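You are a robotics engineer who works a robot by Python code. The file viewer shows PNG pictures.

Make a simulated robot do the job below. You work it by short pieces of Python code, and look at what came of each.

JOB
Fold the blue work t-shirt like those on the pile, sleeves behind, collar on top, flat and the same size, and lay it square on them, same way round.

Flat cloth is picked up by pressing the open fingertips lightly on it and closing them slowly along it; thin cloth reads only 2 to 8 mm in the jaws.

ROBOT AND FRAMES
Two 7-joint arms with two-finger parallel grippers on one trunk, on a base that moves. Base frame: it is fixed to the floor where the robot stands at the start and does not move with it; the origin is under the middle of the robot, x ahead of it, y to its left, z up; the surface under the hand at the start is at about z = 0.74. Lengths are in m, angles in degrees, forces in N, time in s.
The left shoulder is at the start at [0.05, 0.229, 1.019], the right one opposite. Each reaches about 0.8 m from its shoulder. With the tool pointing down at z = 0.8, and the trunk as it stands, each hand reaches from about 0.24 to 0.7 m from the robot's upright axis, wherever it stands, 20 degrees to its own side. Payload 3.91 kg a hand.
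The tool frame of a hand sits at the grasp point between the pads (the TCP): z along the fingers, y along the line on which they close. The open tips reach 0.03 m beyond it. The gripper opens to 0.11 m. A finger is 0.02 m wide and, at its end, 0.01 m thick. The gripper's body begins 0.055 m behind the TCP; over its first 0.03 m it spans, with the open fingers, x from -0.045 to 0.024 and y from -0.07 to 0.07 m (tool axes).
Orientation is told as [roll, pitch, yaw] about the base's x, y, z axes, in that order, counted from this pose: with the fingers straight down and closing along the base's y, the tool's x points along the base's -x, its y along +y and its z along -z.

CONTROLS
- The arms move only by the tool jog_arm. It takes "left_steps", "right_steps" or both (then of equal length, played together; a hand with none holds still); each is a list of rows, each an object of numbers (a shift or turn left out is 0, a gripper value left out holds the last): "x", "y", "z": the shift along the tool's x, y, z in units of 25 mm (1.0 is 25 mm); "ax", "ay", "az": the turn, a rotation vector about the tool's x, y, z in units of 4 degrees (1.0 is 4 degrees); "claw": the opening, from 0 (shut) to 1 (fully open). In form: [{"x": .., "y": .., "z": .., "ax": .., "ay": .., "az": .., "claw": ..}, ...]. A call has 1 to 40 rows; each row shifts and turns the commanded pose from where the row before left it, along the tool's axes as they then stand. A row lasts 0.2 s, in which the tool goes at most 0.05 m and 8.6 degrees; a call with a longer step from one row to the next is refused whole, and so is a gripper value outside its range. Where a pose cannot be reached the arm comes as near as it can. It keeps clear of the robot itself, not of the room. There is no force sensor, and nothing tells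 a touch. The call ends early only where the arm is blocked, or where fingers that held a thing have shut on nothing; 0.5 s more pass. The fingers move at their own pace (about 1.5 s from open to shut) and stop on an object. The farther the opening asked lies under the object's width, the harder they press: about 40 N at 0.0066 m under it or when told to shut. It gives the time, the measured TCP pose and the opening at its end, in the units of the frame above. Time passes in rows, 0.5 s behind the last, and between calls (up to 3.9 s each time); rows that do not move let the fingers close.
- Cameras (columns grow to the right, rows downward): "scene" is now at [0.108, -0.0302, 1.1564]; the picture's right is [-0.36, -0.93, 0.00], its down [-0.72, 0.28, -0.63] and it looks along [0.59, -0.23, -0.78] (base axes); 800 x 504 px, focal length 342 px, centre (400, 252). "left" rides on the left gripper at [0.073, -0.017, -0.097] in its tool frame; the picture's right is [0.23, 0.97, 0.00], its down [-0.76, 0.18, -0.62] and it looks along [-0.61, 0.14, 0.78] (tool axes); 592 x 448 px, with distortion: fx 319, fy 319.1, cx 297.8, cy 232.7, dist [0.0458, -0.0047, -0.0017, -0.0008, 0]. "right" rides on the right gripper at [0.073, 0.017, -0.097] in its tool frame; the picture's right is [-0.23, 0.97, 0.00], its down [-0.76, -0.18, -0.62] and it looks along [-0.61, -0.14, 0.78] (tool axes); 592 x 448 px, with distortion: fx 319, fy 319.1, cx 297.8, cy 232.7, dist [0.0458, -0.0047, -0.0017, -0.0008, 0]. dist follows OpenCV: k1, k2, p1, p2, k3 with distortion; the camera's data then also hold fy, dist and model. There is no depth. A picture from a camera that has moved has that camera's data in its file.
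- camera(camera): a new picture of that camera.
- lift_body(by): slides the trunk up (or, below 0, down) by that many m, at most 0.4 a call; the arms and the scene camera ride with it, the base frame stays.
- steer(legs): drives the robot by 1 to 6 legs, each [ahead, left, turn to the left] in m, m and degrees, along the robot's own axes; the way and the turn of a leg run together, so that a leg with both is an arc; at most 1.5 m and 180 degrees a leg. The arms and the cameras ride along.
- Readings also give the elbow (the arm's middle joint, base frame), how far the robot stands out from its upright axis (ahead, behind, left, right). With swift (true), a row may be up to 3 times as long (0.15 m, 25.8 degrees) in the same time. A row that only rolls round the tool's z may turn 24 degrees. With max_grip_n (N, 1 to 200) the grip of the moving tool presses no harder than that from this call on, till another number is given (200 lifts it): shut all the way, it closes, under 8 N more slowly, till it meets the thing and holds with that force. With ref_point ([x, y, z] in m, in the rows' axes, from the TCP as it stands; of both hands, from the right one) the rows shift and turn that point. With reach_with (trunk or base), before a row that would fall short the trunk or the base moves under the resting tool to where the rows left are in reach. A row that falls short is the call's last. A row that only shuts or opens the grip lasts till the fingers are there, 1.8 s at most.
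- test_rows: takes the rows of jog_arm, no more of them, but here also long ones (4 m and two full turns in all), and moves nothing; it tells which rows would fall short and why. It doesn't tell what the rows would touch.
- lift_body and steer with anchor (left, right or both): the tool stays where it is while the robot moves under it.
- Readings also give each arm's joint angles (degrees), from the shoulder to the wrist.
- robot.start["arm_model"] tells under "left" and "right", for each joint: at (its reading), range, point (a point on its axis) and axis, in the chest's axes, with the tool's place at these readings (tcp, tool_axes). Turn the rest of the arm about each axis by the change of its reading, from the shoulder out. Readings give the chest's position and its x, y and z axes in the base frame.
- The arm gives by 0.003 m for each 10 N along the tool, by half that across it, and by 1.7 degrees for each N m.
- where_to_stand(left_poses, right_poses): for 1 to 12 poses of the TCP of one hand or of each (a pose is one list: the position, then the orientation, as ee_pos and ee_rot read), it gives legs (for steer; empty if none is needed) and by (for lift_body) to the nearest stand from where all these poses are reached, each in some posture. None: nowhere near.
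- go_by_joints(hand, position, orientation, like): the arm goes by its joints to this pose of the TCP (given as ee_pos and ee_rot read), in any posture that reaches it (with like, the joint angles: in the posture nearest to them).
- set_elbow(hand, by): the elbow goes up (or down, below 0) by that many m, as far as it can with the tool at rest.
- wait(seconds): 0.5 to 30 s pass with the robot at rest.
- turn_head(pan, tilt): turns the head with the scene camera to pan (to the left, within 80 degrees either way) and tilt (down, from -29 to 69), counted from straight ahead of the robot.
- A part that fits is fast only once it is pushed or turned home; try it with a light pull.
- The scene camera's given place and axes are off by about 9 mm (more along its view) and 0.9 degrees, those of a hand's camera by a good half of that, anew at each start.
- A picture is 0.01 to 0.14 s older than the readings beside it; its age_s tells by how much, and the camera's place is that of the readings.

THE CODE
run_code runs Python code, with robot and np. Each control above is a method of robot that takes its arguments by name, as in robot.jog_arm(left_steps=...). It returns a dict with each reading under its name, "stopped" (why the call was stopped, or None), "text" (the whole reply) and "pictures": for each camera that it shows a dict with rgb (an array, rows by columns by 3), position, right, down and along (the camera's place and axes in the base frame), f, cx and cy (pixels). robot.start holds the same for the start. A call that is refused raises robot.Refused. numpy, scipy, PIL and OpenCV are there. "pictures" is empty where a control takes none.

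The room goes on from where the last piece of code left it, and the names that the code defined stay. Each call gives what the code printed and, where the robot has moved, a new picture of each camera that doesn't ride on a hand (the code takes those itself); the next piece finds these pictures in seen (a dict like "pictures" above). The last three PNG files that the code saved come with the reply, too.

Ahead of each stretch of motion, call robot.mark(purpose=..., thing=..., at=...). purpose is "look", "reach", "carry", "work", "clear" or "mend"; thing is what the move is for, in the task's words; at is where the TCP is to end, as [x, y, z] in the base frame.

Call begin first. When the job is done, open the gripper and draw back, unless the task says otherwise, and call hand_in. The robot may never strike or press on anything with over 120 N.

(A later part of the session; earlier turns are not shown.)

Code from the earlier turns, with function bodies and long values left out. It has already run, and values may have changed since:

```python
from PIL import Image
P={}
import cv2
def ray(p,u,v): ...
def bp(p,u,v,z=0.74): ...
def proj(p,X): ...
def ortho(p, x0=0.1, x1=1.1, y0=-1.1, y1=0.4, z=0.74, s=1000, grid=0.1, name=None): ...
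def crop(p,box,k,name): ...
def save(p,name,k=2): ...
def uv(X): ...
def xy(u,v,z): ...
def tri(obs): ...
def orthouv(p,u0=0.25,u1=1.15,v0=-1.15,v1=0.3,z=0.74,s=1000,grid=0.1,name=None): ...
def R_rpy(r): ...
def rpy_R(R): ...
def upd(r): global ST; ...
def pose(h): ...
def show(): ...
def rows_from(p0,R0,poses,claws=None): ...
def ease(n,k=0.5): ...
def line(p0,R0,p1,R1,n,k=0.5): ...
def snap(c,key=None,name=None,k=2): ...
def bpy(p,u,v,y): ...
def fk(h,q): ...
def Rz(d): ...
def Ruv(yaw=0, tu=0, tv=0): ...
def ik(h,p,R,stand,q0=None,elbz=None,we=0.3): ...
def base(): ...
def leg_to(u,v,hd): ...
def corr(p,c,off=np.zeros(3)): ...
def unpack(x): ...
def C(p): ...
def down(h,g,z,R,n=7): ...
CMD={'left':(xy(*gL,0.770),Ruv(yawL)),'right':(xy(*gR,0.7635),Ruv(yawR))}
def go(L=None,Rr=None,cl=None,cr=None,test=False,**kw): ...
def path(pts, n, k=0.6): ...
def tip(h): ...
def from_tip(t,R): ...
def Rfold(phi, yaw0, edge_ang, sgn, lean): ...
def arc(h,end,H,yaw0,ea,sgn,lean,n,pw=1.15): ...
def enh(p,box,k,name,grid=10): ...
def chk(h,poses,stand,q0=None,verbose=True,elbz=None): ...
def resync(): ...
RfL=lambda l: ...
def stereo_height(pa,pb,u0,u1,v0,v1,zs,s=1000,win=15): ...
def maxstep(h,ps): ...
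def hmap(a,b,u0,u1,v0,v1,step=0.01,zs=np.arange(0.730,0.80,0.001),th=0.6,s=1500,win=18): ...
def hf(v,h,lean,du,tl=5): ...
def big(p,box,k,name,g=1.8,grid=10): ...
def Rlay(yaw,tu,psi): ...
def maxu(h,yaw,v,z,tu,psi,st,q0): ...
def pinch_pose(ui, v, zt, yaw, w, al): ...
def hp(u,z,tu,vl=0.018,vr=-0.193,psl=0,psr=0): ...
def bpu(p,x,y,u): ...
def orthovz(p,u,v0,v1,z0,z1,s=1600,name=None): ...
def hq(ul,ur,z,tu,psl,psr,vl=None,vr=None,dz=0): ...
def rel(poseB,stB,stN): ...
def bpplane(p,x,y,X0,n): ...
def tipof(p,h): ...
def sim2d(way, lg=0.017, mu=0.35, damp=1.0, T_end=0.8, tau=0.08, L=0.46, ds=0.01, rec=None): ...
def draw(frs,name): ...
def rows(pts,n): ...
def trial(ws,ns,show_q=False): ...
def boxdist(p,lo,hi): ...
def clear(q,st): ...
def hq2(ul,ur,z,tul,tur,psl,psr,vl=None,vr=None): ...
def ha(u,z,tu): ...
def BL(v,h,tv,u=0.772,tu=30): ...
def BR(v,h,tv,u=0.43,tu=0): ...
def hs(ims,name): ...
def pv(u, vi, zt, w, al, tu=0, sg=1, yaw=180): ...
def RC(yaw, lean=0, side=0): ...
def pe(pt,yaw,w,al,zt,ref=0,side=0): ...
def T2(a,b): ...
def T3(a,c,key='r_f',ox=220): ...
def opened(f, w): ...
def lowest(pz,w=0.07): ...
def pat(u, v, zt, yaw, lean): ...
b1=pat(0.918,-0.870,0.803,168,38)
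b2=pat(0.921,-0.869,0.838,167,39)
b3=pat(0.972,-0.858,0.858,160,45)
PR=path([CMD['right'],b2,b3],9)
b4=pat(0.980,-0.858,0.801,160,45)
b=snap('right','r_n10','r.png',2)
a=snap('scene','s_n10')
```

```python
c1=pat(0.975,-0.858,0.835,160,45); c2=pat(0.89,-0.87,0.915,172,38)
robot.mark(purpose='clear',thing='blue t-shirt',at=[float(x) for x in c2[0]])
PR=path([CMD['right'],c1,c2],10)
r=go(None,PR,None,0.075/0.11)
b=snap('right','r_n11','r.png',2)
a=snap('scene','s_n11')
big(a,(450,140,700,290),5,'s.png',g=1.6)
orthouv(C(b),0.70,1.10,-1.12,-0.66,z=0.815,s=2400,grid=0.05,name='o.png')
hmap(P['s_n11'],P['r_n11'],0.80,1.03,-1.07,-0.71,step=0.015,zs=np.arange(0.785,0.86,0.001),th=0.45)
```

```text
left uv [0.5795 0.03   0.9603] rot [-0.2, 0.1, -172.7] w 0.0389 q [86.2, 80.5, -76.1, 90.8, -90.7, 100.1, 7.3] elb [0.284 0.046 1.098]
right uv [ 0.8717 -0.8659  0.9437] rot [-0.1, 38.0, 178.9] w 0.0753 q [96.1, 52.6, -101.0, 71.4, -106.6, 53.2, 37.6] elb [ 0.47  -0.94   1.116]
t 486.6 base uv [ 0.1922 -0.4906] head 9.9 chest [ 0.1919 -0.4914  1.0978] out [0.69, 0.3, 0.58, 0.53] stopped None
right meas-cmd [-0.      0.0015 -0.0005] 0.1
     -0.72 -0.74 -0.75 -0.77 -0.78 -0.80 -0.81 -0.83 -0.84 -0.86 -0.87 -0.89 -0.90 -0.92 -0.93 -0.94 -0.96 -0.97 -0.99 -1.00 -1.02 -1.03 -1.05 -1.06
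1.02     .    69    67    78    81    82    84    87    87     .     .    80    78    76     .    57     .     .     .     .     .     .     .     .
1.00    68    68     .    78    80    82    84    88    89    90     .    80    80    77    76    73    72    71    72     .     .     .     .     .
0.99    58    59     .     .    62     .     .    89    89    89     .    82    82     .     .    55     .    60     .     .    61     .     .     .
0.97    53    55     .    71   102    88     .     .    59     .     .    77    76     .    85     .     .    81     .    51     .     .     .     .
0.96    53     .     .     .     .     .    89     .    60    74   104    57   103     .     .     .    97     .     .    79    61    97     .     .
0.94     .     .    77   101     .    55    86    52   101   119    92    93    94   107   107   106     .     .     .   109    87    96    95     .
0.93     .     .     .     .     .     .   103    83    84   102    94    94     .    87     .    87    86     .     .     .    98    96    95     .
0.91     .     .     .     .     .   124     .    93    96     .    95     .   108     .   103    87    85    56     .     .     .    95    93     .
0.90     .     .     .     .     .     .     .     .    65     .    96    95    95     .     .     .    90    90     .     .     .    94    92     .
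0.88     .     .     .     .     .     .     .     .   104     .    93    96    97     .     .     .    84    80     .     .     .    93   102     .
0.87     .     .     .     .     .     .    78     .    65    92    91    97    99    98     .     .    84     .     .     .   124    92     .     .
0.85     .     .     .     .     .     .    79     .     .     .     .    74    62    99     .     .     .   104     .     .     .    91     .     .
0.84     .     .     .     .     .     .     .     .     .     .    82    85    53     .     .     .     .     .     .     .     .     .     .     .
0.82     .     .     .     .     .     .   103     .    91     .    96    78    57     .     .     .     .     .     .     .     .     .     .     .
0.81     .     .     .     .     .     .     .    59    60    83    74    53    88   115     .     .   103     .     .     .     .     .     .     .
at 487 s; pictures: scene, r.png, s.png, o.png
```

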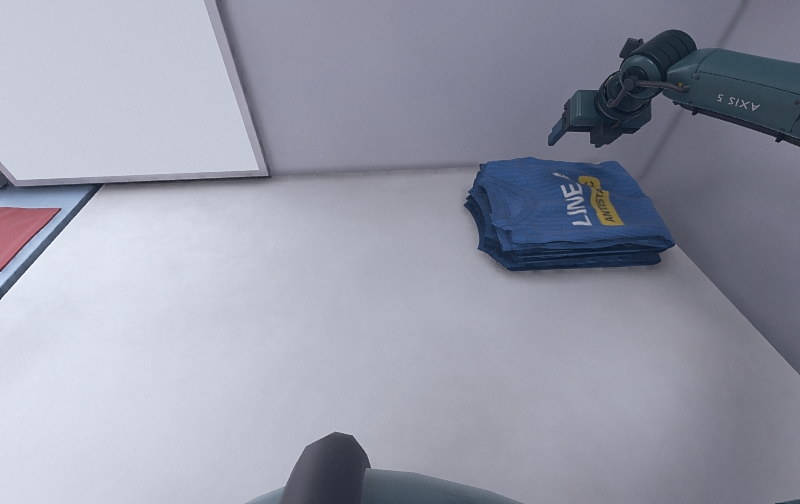

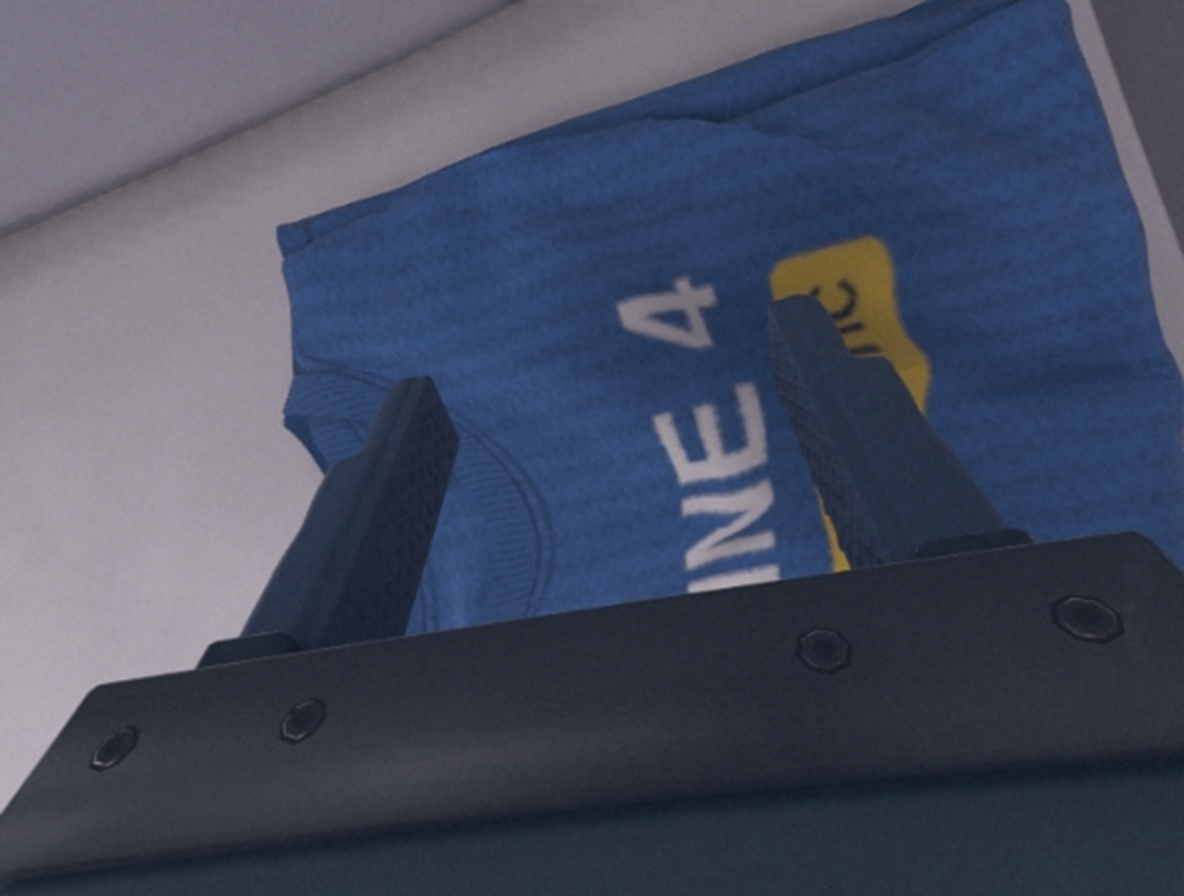

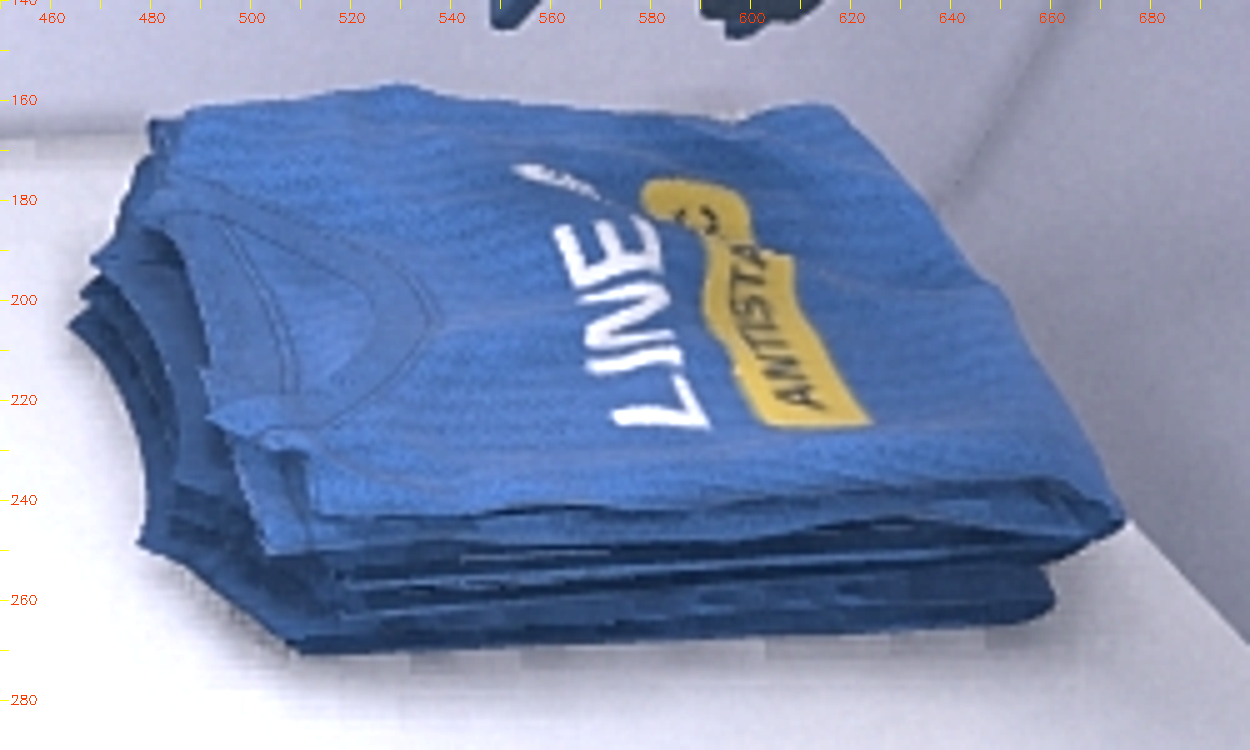

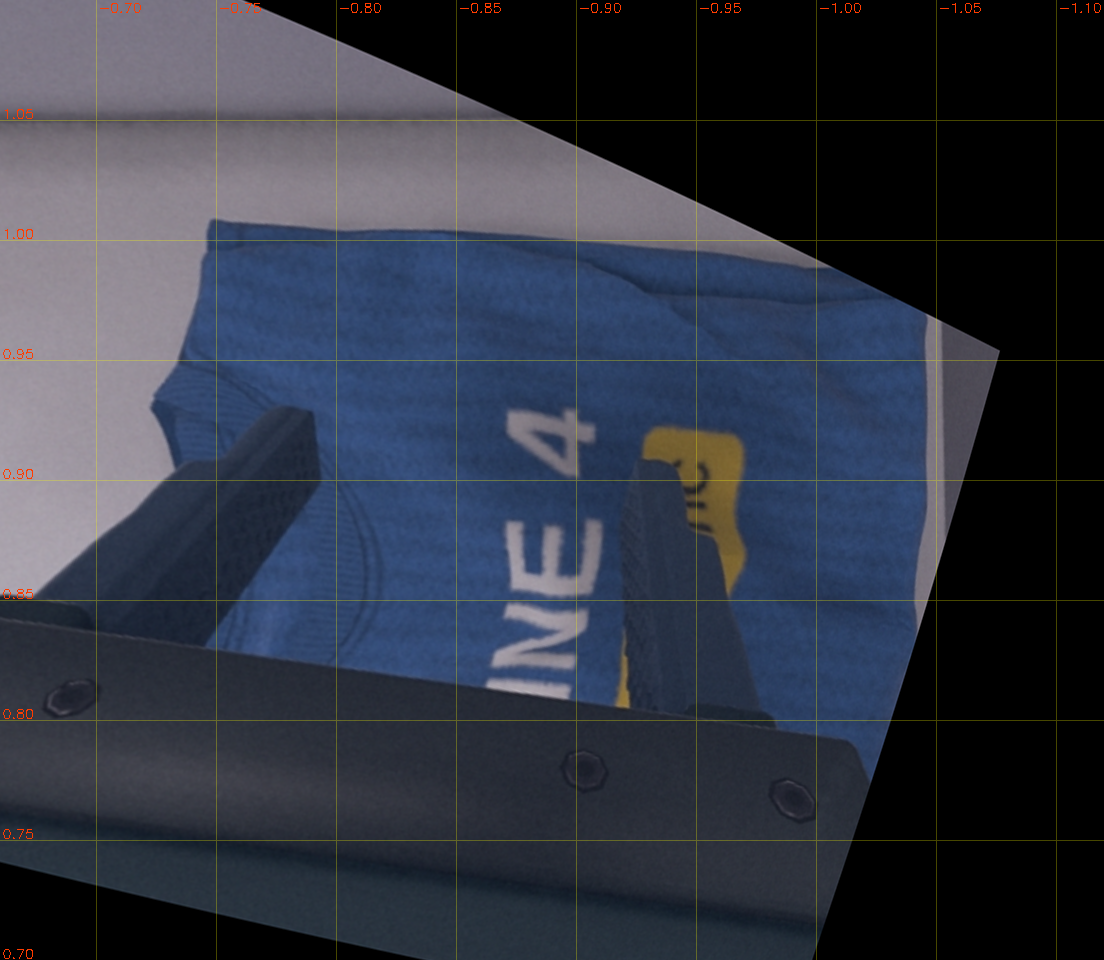

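```python
out=[]
for k,p in P.items():
    try:
        pc=C(p); m=proj(pc,xy(0.863,-0.87,0.79)); h,w=p['rgb'].shape[:2]
        d=xy(0.863,-0.87,0.79)-np.array(pc['position'])
        if d@np.array(pc['along'])>0 and 0<m[0]<w and 0<m[1]<h:
            out.append((p['st']['clock'],k,p['cam'],uv(pc['position']).round(2).tolist(),m.round().tolist(),round(float(np.linalg.norm(d)),2)))
    except Exception as e: pass
for o in sorted(out):
    if o[2]!='scene' or o[5]<1.0: print(o)
```

```text
(0.0, 'right', 'right', [0.26, -0.31, 1.14], [161.0, 398.0], 0.89)
(44.7, 'r11', 'right', [0.82, -0.48, 1.06], [401.0, 324.0], 0.48)
(44.7, 's11', 'scene', [0.33, -0.29, 1.24], [638.0, 227.0], 0.91)
(50.2, 's13', 'scene', [0.33, -0.29, 1.24], [638.0, 228.0], 0.91)
(57.1, 'r14', 'right', [0.56, -0.45, 0.87], [532.0, 327.0], 0.53)
(57.1, 's14', 'scene', [0.31, -0.27, 1.21], [729.0, 119.0], 0.92)
(60.3, 's15', 'scene', [0.31, -0.27, 1.21], [729.0, 119.0], 0.92)
(99.6, 'r25', 'right', [0.56, -0.35, 0.87], [563.0, 419.0], 0.61)
(107.9, 's26', 'scene', [0.22, -0.41, 1.23], [482.0, 157.0], 0.91)
(112.4, 's28', 'scene', [0.22, -0.41, 1.24], [482.0, 158.0], 0.91)
(115.4, 's29', 'scene', [0.22, -0.41, 1.24], [482.0, 158.0], 0.91)
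(115.4, 's_now', 'scene', [0.22, -0.41, 1.24], [482.0, 158.0], 0.91)
(118.8, 's_h1', 'scene', [0.22, -0.41, 1.24], [482.0, 158.0], 0.91)
(175.8, 'r_j1', 'right', [0.52, -0.12, 1.17], [379.0, 324.0], 0.91)
(190.4, 's_j3', 'scene', [0.3, -0.53, 1.24], [450.0, 186.0], 0.79)
(194.9, 's_k0', 'scene', [0.3, -0.53, 1.24], [450.0, 186.0], 0.79)
(198.5, 's_k1', 'scene', [0.3, -0.53, 1.24], [450.0, 186.0], 0.79)
(202.6, 'l_k2', 'left', [0.74, -0.81, 0.96], [540.0, 45.0], 0.22)
(202.6, 's_k2', 'scene', [0.3, -0.53, 1.24], [450.0, 186.0], 0.79)
(207.4, 'l_k3', 'left', [0.68, -0.82, 0.93], [368.0, 45.0], 0.24)
(207.4, 's_k3', 'scene', [0.3, -0.53, 1.24], [450.0, 186.0], 0.79)
(208.9, 'l_k4', 'left', [0.65, -0.83, 0.9], [287.0, 34.0], 0.24)
(208.9, 's_k4', 'scene', [0.3, -0.53, 1.24], [450.0, 186.0], 0.79)
(210.6, 'l_k5', 'left', [0.62, -0.83, 0.88], [258.0, 24.0], 0.26)
(210.6, 's_k5', 'scene', [0.3, -0.53, 1.24], [450.0, 187.0], 0.79)
(216.0, 's_m0', 'scene', [0.3, -0.53, 1.23], [450.0, 186.0], 0.79)
(234.0, 'r_m4', 'right', [0.34, -0.18, 0.86], [507.0, 323.0], 0.87)
(267.6, 's_b', 'scene', [0.27, -0.49, 1.24], [481.0, 178.0], 0.83)
(271.6, 's_c', 'scene', [0.27, -0.49, 1.24], [480.0, 178.0], 0.83)
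(275.5, 's_d', 'scene', [0.27, -0.49, 1.24], [481.0, 178.0], 0.83)
(283.8, 's_e', 'scene', [0.27, -0.49, 1.24], [481.0, 178.0], 0.83)
(287.4, 's_f', 'scene', [0.27, -0.49, 1.24], [480.0, 178.0], 0.83)
(289.5, 's_h', 'scene', [0.27, -0.49, 1.24], [480.0, 178.0], 0.83)
(291.8, 's_i', 'scene', [0.27, -0.49, 1.24], [481.0, 178.0], 0.83)
(301.0, 's_j', 'scene', [0.27, -0.49, 1.23], [481.0, 176.0], 0.83)
(304.8, 's_k', 'scene', [0.32, -0.44, 1.23], [535.0, 191.0], 0.82)
(311.3, 's_m', 'scene', [0.32, -0.44, 1.23], [535.0, 191.0], 0.82)
(317.3, 's_n', 'scene', [0.32, -0.44, 1.23], [535.0, 192.0], 0.82)
(326.0, 'r_o', 'right', [0.54, -0.5, 0.96], [462.0, 423.0], 0.52)
(326.0, 's_o', 'scene', [0.32, -0.44, 1.23], [535.0, 191.0], 0.82)
(329.3, 'r_p', 'right', [0.59, -0.48, 0.93], [566.0, 432.0], 0.5)
(329.3, 's_p', 'scene', [0.32, -0.44, 1.23], [535.0, 191.0], 0.82)
(348.6, 's_q', 'scene', [0.32, -0.44, 1.23], [535.0, 191.0], 0.82)
(352.1, 's_r', 'scene', [0.32, -0.44, 1.23], [535.0, 191.0], 0.82)
(356.4, 's_s', 'scene', [0.3, -0.5, 1.23], [473.0, 183.0], 0.8)
(358.0, 's_t', 'scene', [0.3, -0.5, 1.23], [473.0, 183.0], 0.8)
(395.8, 's_A', 'scene', [0.32, -0.49, 1.23], [556.0, 205.0], 0.79)
(403.8, 's_C', 'scene', [0.32, -0.49, 1.23], [556.0, 205.0], 0.8)
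(407.1, 's_D', 'scene', [0.32, -0.49, 1.23], [556.0, 205.0], 0.79)
(412.9, 's_F', 'scene', [0.32, -0.49, 1.23], [556.0, 205.0], 0.8)
(417.2, 's_G', 'scene', [0.32, -0.49, 1.23], [556.0, 205.0], 0.8)
(421.2, 's_H', 'scene', [0.32, -0.49, 1.23], [555.0, 206.0], 0.8)
(425.9, 's_I', 'scene', [0.32, -0.49, 1.23], [556.0, 205.0], 0.79)
(429.4, 'r_J', 'right', [0.86, -0.84, 0.98], [537.0, 196.0], 0.2)
(429.4, 's_J', 'scene', [0.32, -0.49, 1.23], [556.0, 205.0], 0.79)
(432.5, 'r_K', 'right', [0.85, -1.01, 0.95], [202.0, 264.0], 0.21)
(432.5, 's_K', 'scene', [0.32, -0.49, 1.23], [556.0, 205.0], 0.79)
(440.0, 'r_L', 'right', [0.83, -1.08, 0.94], [95.0, 253.0], 0.26)
(440.0, 's_L', 'scene', [0.32, -0.49, 1.23], [556.0, 205.0], 0.8)
(445.9, 'r_M', 'right', [0.8, -0.92, 1.08], [273.0, 117.0], 0.3)
(445.9, 's_M', 'scene', [0.32, -0.49, 1.23], [556.0, 205.0], 0.79)
(449.2, 'r_N', 'right', [0.72, -0.67, 0.96], [423.0, 206.0], 0.3)
(449.2, 's_N', 'scene', [0.32, -0.49, 1.23], [556.0, 205.0], 0.8)
(450.5, 'r_O', 'right', [0.73, -0.67, 0.93], [465.0, 229.0], 0.27)
(450.5, 'r_n0', 'right', [0.73, -0.67, 0.93], [465.0, 229.0], 0.27)
(450.5, 's_n0', 'scene', [0.32, -0.49, 1.23], [555.0, 205.0], 0.8)
(453.4, 'r_n1', 'right', [0.75, -0.68, 0.92], [440.0, 246.0], 0.26)
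(455.6, 'r_n2', 'right', [0.71, -0.69, 0.92], [434.0, 228.0], 0.27)
(455.6, 's_n2', 'scene', [0.32, -0.49, 1.24], [555.0, 206.0], 0.8)
(457.7, 'r_n3', 'right', [0.67, -0.7, 0.91], [430.0, 212.0], 0.29)
(457.7, 's_n3', 'scene', [0.32, -0.49, 1.24], [555.0, 206.0], 0.8)
(462.7, 'r_n4', 'right', [0.71, -0.77, 1.06], [324.0, 113.0], 0.33)
(462.7, 's_n4', 'scene', [0.32, -0.49, 1.23], [556.0, 205.0], 0.79)
(466.7, 'r_n5', 'right', [0.84, -0.91, 1.01], [284.0, 203.0], 0.23)
(466.7, 's_n5', 'scene', [0.32, -0.49, 1.23], [556.0, 205.0], 0.8)
(468.4, 'r_n6', 'right', [0.84, -0.92, 0.96], [252.0, 207.0], 0.18)
(468.4, 's_n6', 'scene', [0.32, -0.49, 1.23], [556.0, 205.0], 0.8)
(476.6, 'r_n7', 'right', [0.89, -0.88, 1.01], [344.0, 268.0], 0.22)
(476.6, 's_n7', 'scene', [0.32, -0.49, 1.23], [556.0, 205.0], 0.79)
(478.5, 'r_n8', 'right', [0.89, -0.88, 0.96], [348.0, 287.0], 0.17)
(478.5, 's_n8', 'scene', [0.32, -0.49, 1.23], [556.0, 205.0], 0.8)
(482.1, 'r_n9', 'right', [0.93, -0.86, 1.0], [424.0, 348.0], 0.22)
(482.1, 's_n9', 'scene', [0.32, -0.49, 1.23], [556.0, 205.0], 0.8)
(484.0, 'r_n10', 'right', [0.94, -0.86, 0.95], [464.0, 400.0], 0.18)
(484.0, 's_n10', 'scene', [0.32, -0.49, 1.23], [556.0, 205.0], 0.8)
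(486.6, 'r_n11', 'right', [0.87, -0.88, 1.06], [334.0, 232.0], 0.27)
(486.6, 's_n11', 'scene', [0.32, -0.49, 1.23], [556.0, 205.0], 0.79)
at 487 s; pictures: none, as the robot has not moved
```

```python
big(P['s_A'],(450,140,700,290),5,'s0.png',g=1.6)
orthouv(C(P['r11']),0.66,1.10,-1.12,-0.62,z=0.79,s=2000,grid=0.05,name='o0.png')
i1=orthouv(C(P['s_A']),0.66,1.10,-1.12,-0.62,z=0.79,s=1500,grid=0.05)
i2=orthouv(C(P['s_n11']),0.66,1.10,-1.12,-0.62,z=0.81,s=1500,grid=0.05)
Image.fromarray(np.clip(np.hstack([i1,i2])*1.4,0,255).astype(np.uint8)).save('o1.png')
```

```text
at 487 s; pictures: s0.png, o0.png, o1.png
```

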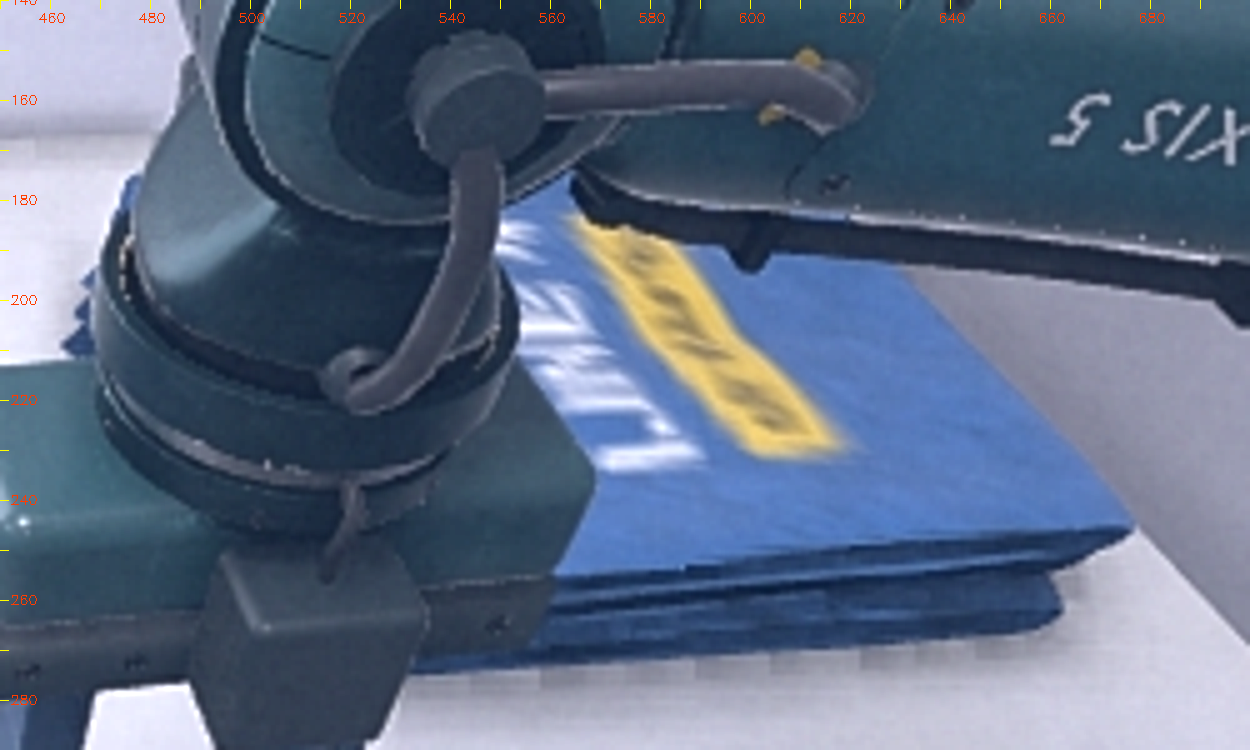

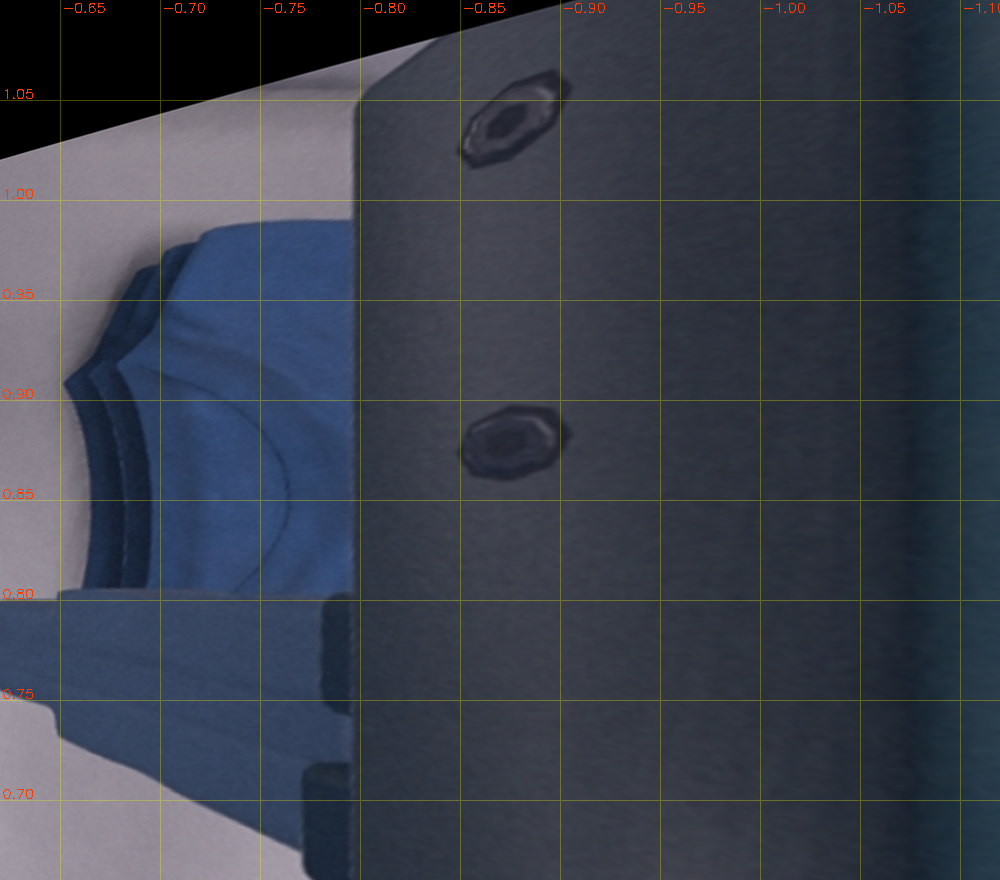

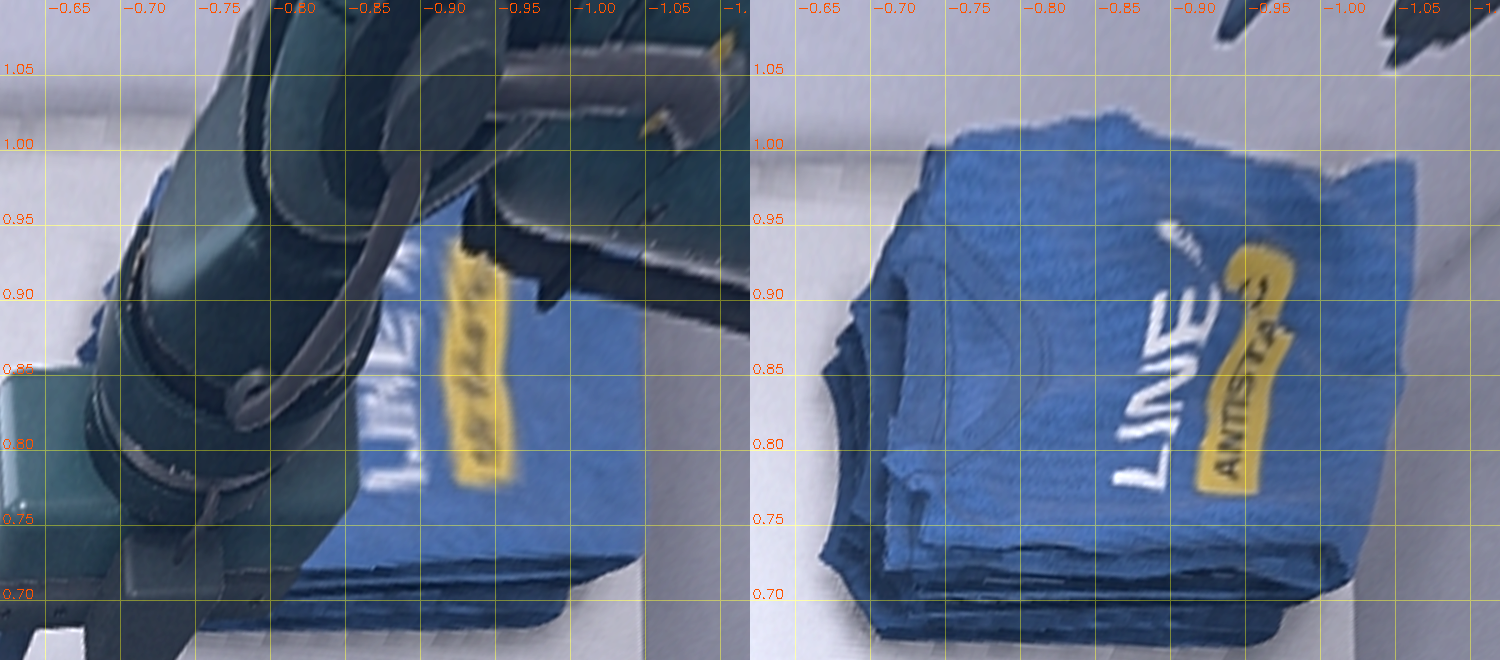

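```python
ks=sorted([(p['st']['clock'],k) for k,p in P.items() if p.get('cam')=='scene' and 'st' in p])
print(ks)
```

```text
[(7.6, 's2'), (11.8, 's3'), (18.1, 's5'), (21.3, 's6'), (27.1, 's7'), (30.9, 's8'), (36.7, 's10'), (44.7, 's11'), (50.2, 's13'), (57.1, 's14'), (60.3, 's15'), (64.2, 's16'), (70.9, 's17'), (73.8, 's18'), (76.3, 's19'), (80.9, 's20'), (86.2, 's21'), (90.5, 's22'), (93.5, 's23'), (96.8, 's24'), (99.6, 's25'), (107.9, 's26'), (112.4, 's28'), (115.4, 's29'), (115.4, 's_now'), (118.8, 's_h1'), (129.3, 's_h2'), (132.2, 's_h3'), (134.5, 's_h4'), (139.6, 's_h5'), (141.7, 's_h6'), (144.1, 's_h7'), (145.7, 's_h8'), (146.8, 's_h9'), (151.7, 's_i0'), (155.1, 's_i1'), (158.6, 's_i2'), (160.5, 's_i3'), (162.3, 's_i4'), (168.3, 's_i5'), (171.5, 's_j0'), (175.8, 's_j1'), (181.6, 's_j2'), (190.4, 's_j3'), (194.9, 's_k0'), (198.5, 's_k1'), (202.6, 's_k2'), (207.4, 's_k3'), (208.9, 's_k4'), (210.6, 's_k5'), (216.0, 's_m0'), (220.8, 's_m1'), (225.5, 's_m2'), (230.2, 's_m3'), (234.0, 's_m4'), (238.5, 's_m5'), (243.4, 's_n1'), (250.4, 's_a'), (267.6, 's_b'), (271.6, 's_c'), (275.5, 's_d'), (283.8, 's_e'), (287.4, 's_f'), (289.5, 's_h'), (291.8, 's_i'), (301.0, 's_j'), (304.8, 's_k'), (311.3, 's_m'), (317.3, 's_n'), (326.0, 's_o'), (329.3, 's_p'), (348.6, 's_q'), (352.1, 's_r'), (356.4, 's_s'), (358.0, 's_t'), (368.6, 's_v'), (373.9, 's_w'), (391.7, 's_z'), (395.8, 's_A'), (403.8, 's_C'), (407.1, 's_D'), (412.9, 's_F'), (417.2, 's_G'), (421.2, 's_H'), (425.9, 's_I'), (429.4, 's_J'), (432.5, 's_K'), (440.0, 's_L'), (445.9, 's_M'), (449.2, 's_N'), (450.5, 's_n0'), (455.6, 's_n2'), (457.7, 's_n3'), (462.7, 's_n4'), (466.7, 's_n5'), (468.4, 's_n6'), (476.6, 's_n7'), (478.5, 's_n8'), (482.1, 's_n9'), (484.0, 's_n10'), (486.6, 's_n11')]
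at 487 s; pictures: none, as the robot has not moved
```

```python
orthouv(C(P['s2']),0.2,1.1,-0.6,0.55,z=0.74,s=1000,grid=0.05,name='a.png')
ims=[orthouv(C(P[k]),0.3,0.9,-1.05,-0.15,z=0.745,s=900,grid=0.05) for k in ['s_k','s_n','s_r','s_t']]
Image.fromarray(np.vstack([np.hstack(ims[:2]),np.hstack(ims[2:])])).save('b.png')
ims=[orthouv(C(P[k]),0.3,1.1,-1.1,-0.15,z=0.755,s=850,grid=0.05) for k in ['s_v','s_w','s_z','s_C']]
Image.fromarray(np.vstack([np.hstack(ims[:2]),np.hstack(ims[2:])])).save('c.png')
```

```text
at 487 s; pictures: a.png, b.png, c.png
```

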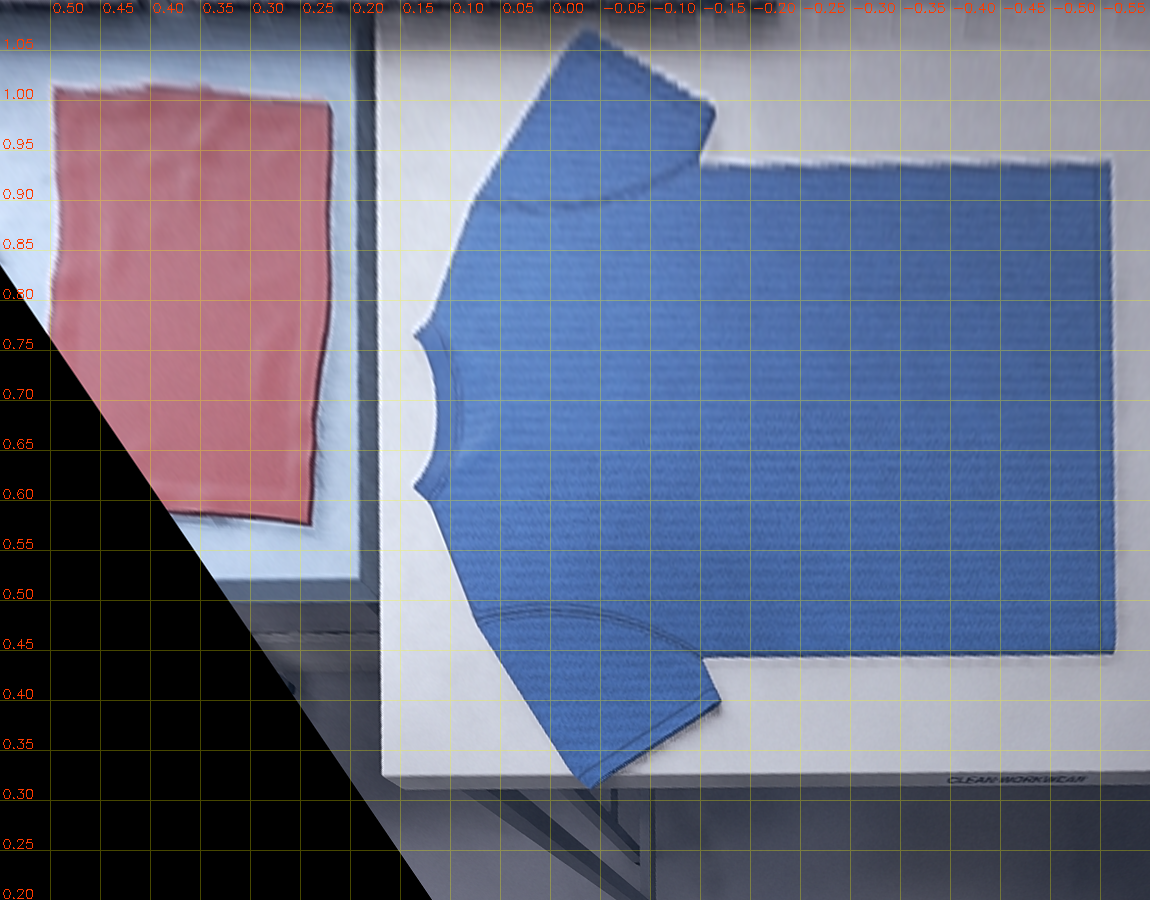

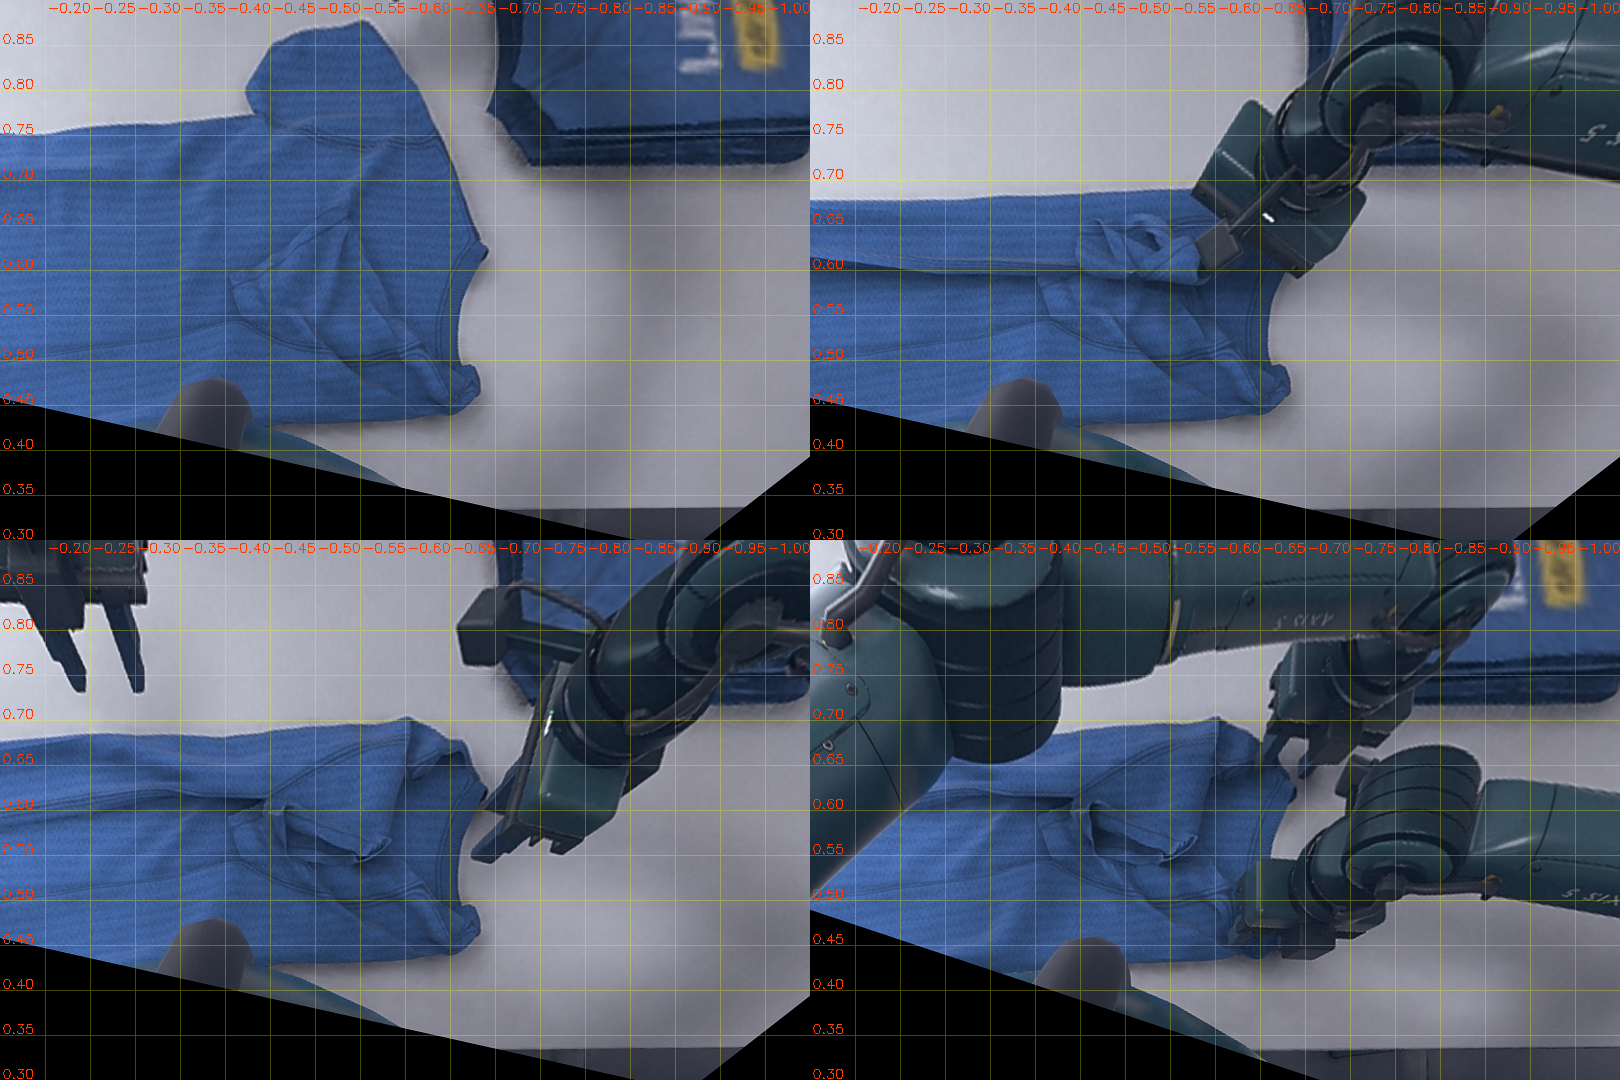

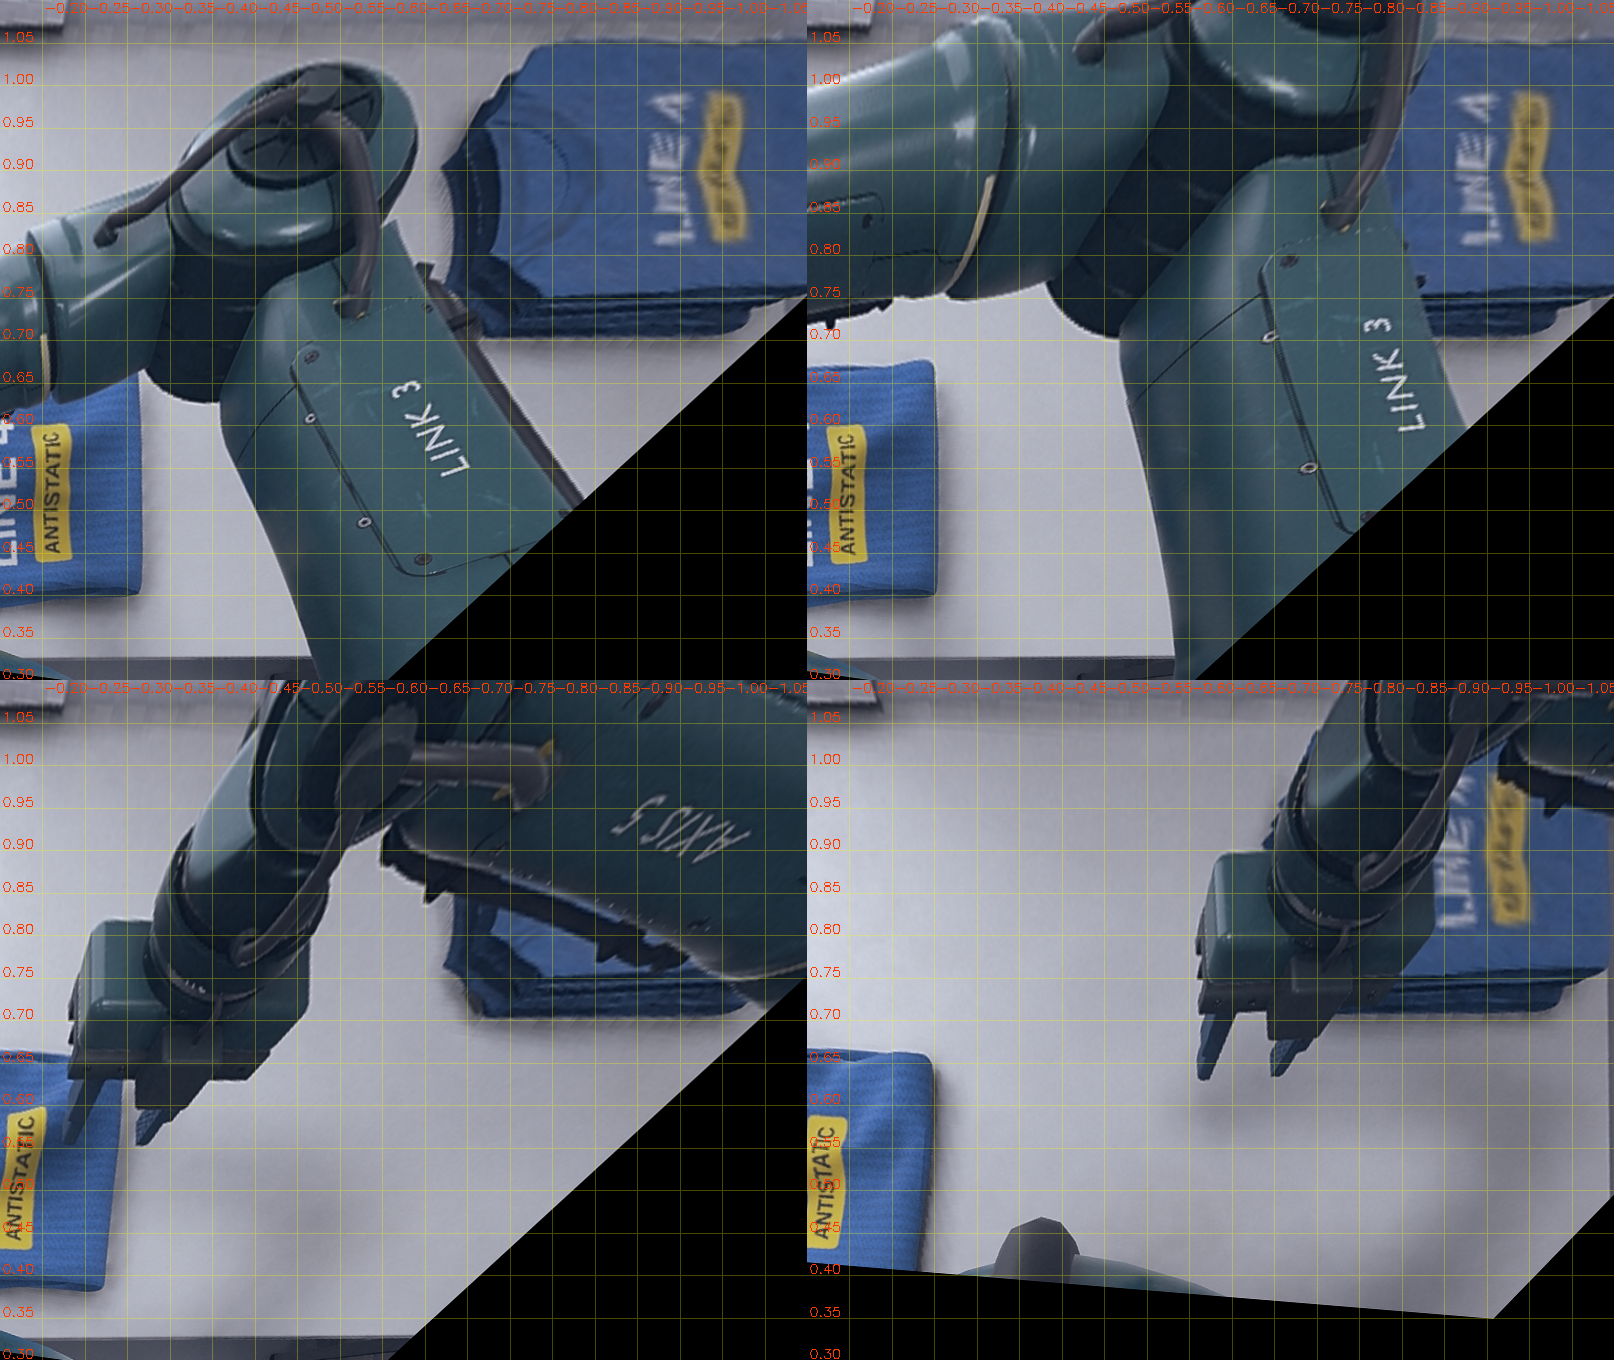

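```python
ims=[orthouv(C(P[k]),0.3,0.9,-0.8,0.25,z=0.745,s=760,grid=0.05) for k in ['s_m5','s_n1','s_a','s_b','s_q','s_s']]
Image.fromarray(np.vstack([np.hstack(ims[:2]),np.hstack(ims[2:4]),np.hstack(ims[4:])])).save('b.png')
print(sorted([(p['st']['clock'],k) for k,p in P.items() if p.get('cam')!='scene' and 'st' in p and p['st']['clock']>340]))
```

```text
[(348.6, 'l_q'), (348.6, 'r_q'), (352.1, 'l_r'), (352.1, 'r_r'), (356.4, 'l_s'), (356.4, 'r_s'), (359.9, 'l_t'), (359.9, 'r_t'), (362.1, 'l_u'), (362.1, 'r_u'), (368.6, 'l_v'), (368.6, 'r_v'), (373.9, 'l_w'), (373.9, 'r_w'), (375.5, 'r_x'), (386.4, 'l_y'), (386.4, 'r_y'), (391.7, 'l_z'), (391.7, 'r_z'), (395.8, 'l_A'), (398.5, 'l_B'), (403.8, 'l_C'), (407.1, 'r_D'), (408.9, 'r_E'), (412.9, 'r_F'), (417.2, 'r_G'), (421.2, 'r_H'), (425.9, 'r_I'), (429.4, 'r_J'), (432.5, 'r_K'), (440.0, 'r_L'), (445.9, 'r_M'), (449.2, 'r_N'), (450.5, 'r_O'), (450.5, 'r_n0'), (453.4, 'r_n1'), (455.6, 'r_n2'), (457.7, 'r_n3'), (462.7, 'r_n4'), (466.7, 'r_n5'), (468.4, 'r_n6'), (476.6, 'r_n7'), (478.5, 'r_n8'), (482.1, 'r_n9'), (484.0, 'r_n10'), (486.6, 'r_n11')]
at 487 s; pictures: b.png
```

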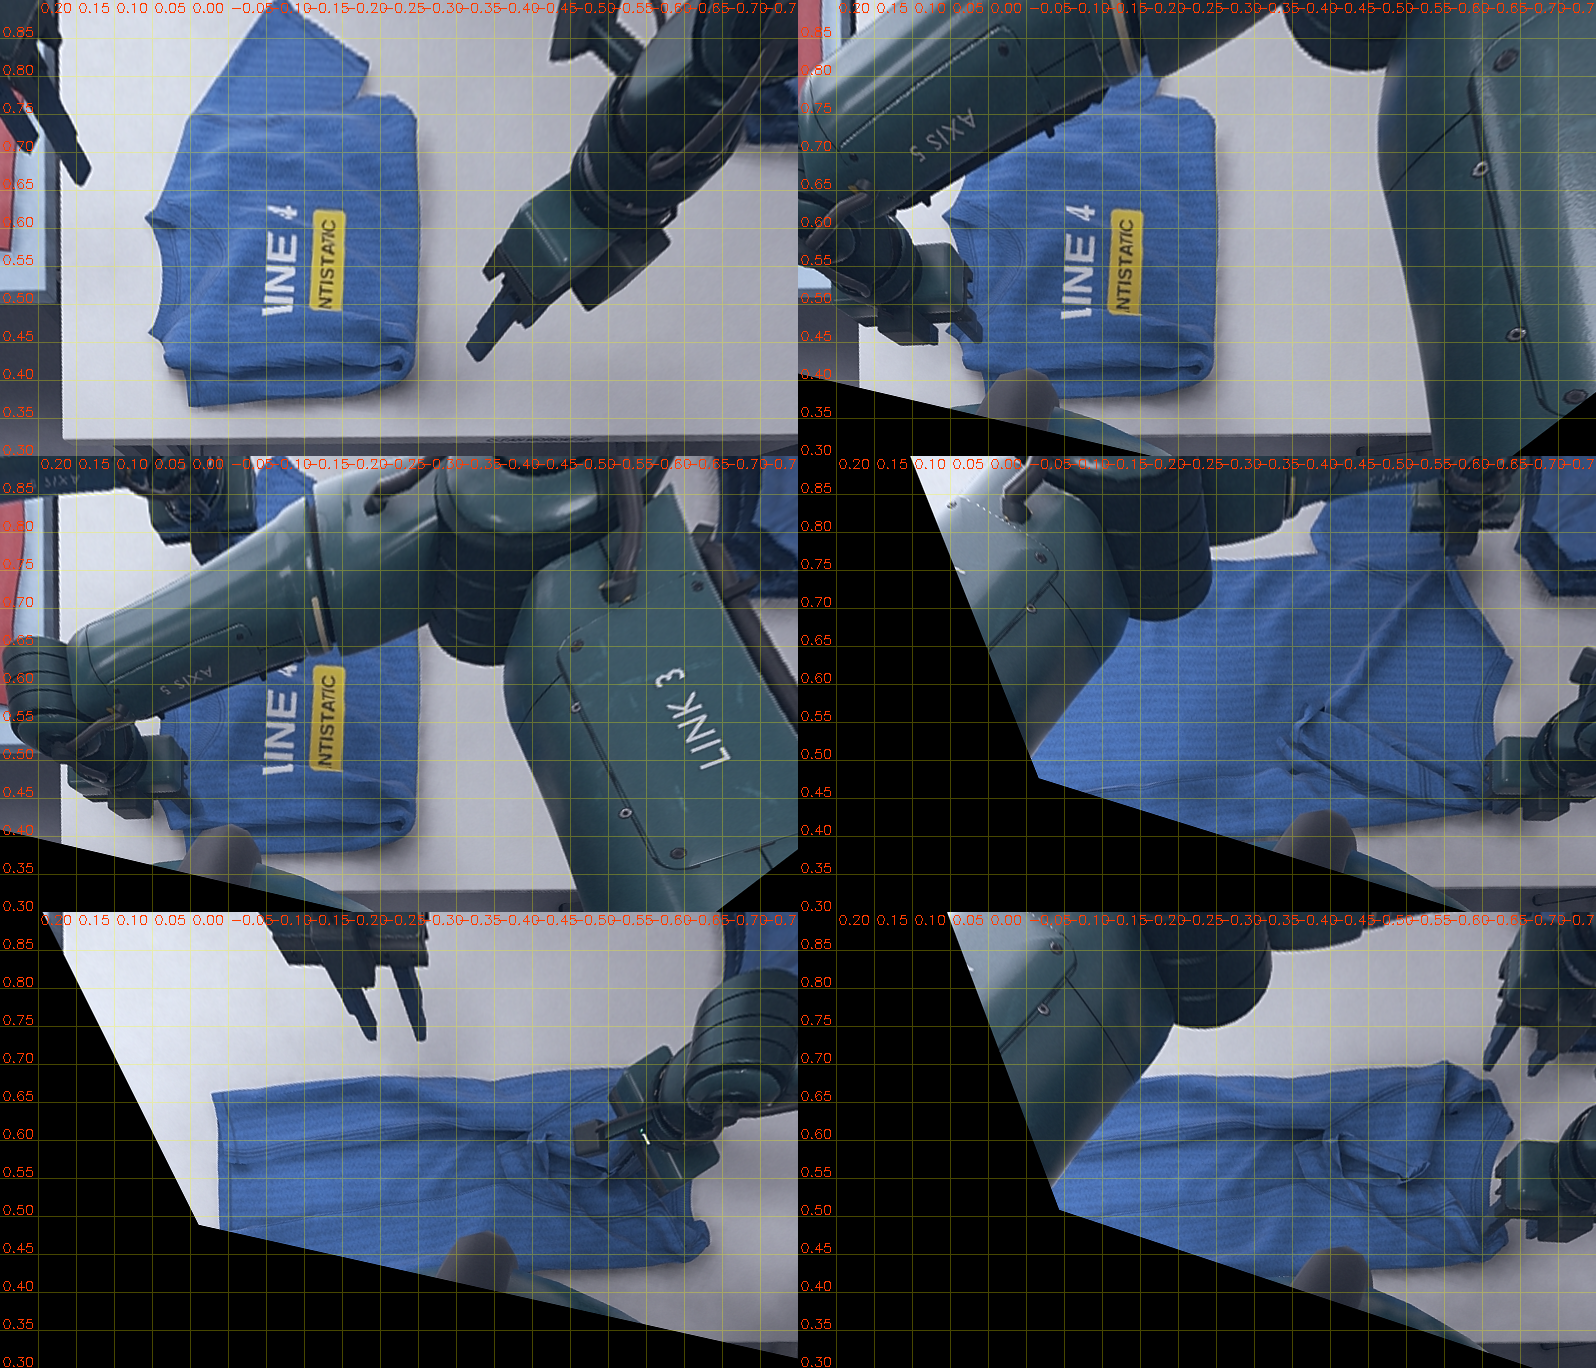

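```python
ims=[cv2.resize(P[k]['rgb'],None,fx=1.4,fy=1.4) for k in ['r_J','r_K','r_L','r_M']]
Image.fromarray(np.clip(np.vstack([np.hstack(ims[:2]),np.hstack(ims[2:])])*1.3,0,255).astype(np.uint8)).save('a.png')
for k in ['r_F','r_G','r_J','r_K','r_L']:
    s=P[k]['st']; print(k,uv(s['right_ee_pos']).round(3),s['right_ee_rot'],s['right_gripper_width'],s['right_joint angles'],uv(s['right_elbow']).round(2))
orthouv(C(P['r_L']),0.66,1.06,-1.15,-0.85,z=0.80,s=2400,grid=0.05,name='o.png')
```

```text
r_F [ 0.72  -0.375  0.78 ] [-22.0, 39.0, 172.8] 0.0076 [74.9, 3.2, -105.1, 81.3, -149.6, 61.5, 110.8] [ 0.55 -0.7   1.01]
r_G [ 0.94  -0.578  0.777] [-15.3, 43.2, 172.2] 0.0076 [75.3, 7.0, -103.5, 33.4, -118.8, 30.9, 62.1] [ 0.55 -0.72  1.01]
r_J [ 0.869 -0.784  0.876] [-24.2, 38.0, 170.7] 0.0038 [90.4, 51.3, -106.9, 74.4, -92.9, 30.4, 38.4] [ 0.48 -0.94  1.09]
r_K [ 0.867 -0.962  0.841] [-18.5, 41.4, 174.0] 0.0038 [75.8, 56.5, -90.7, 49.9, -65.6, 34.1, -11.6] [ 0.45 -0.95  1.05]
r_L [ 0.844 -1.038  0.829] [-18.4, 43.0, 173.9] 0.0038 [68.8, 56.5, -80.5, 35.3, -53.8, 40.3, -33.8] [ 0.44 -0.96  1.03]
at 487 s; pictures: a.png, o.png
```

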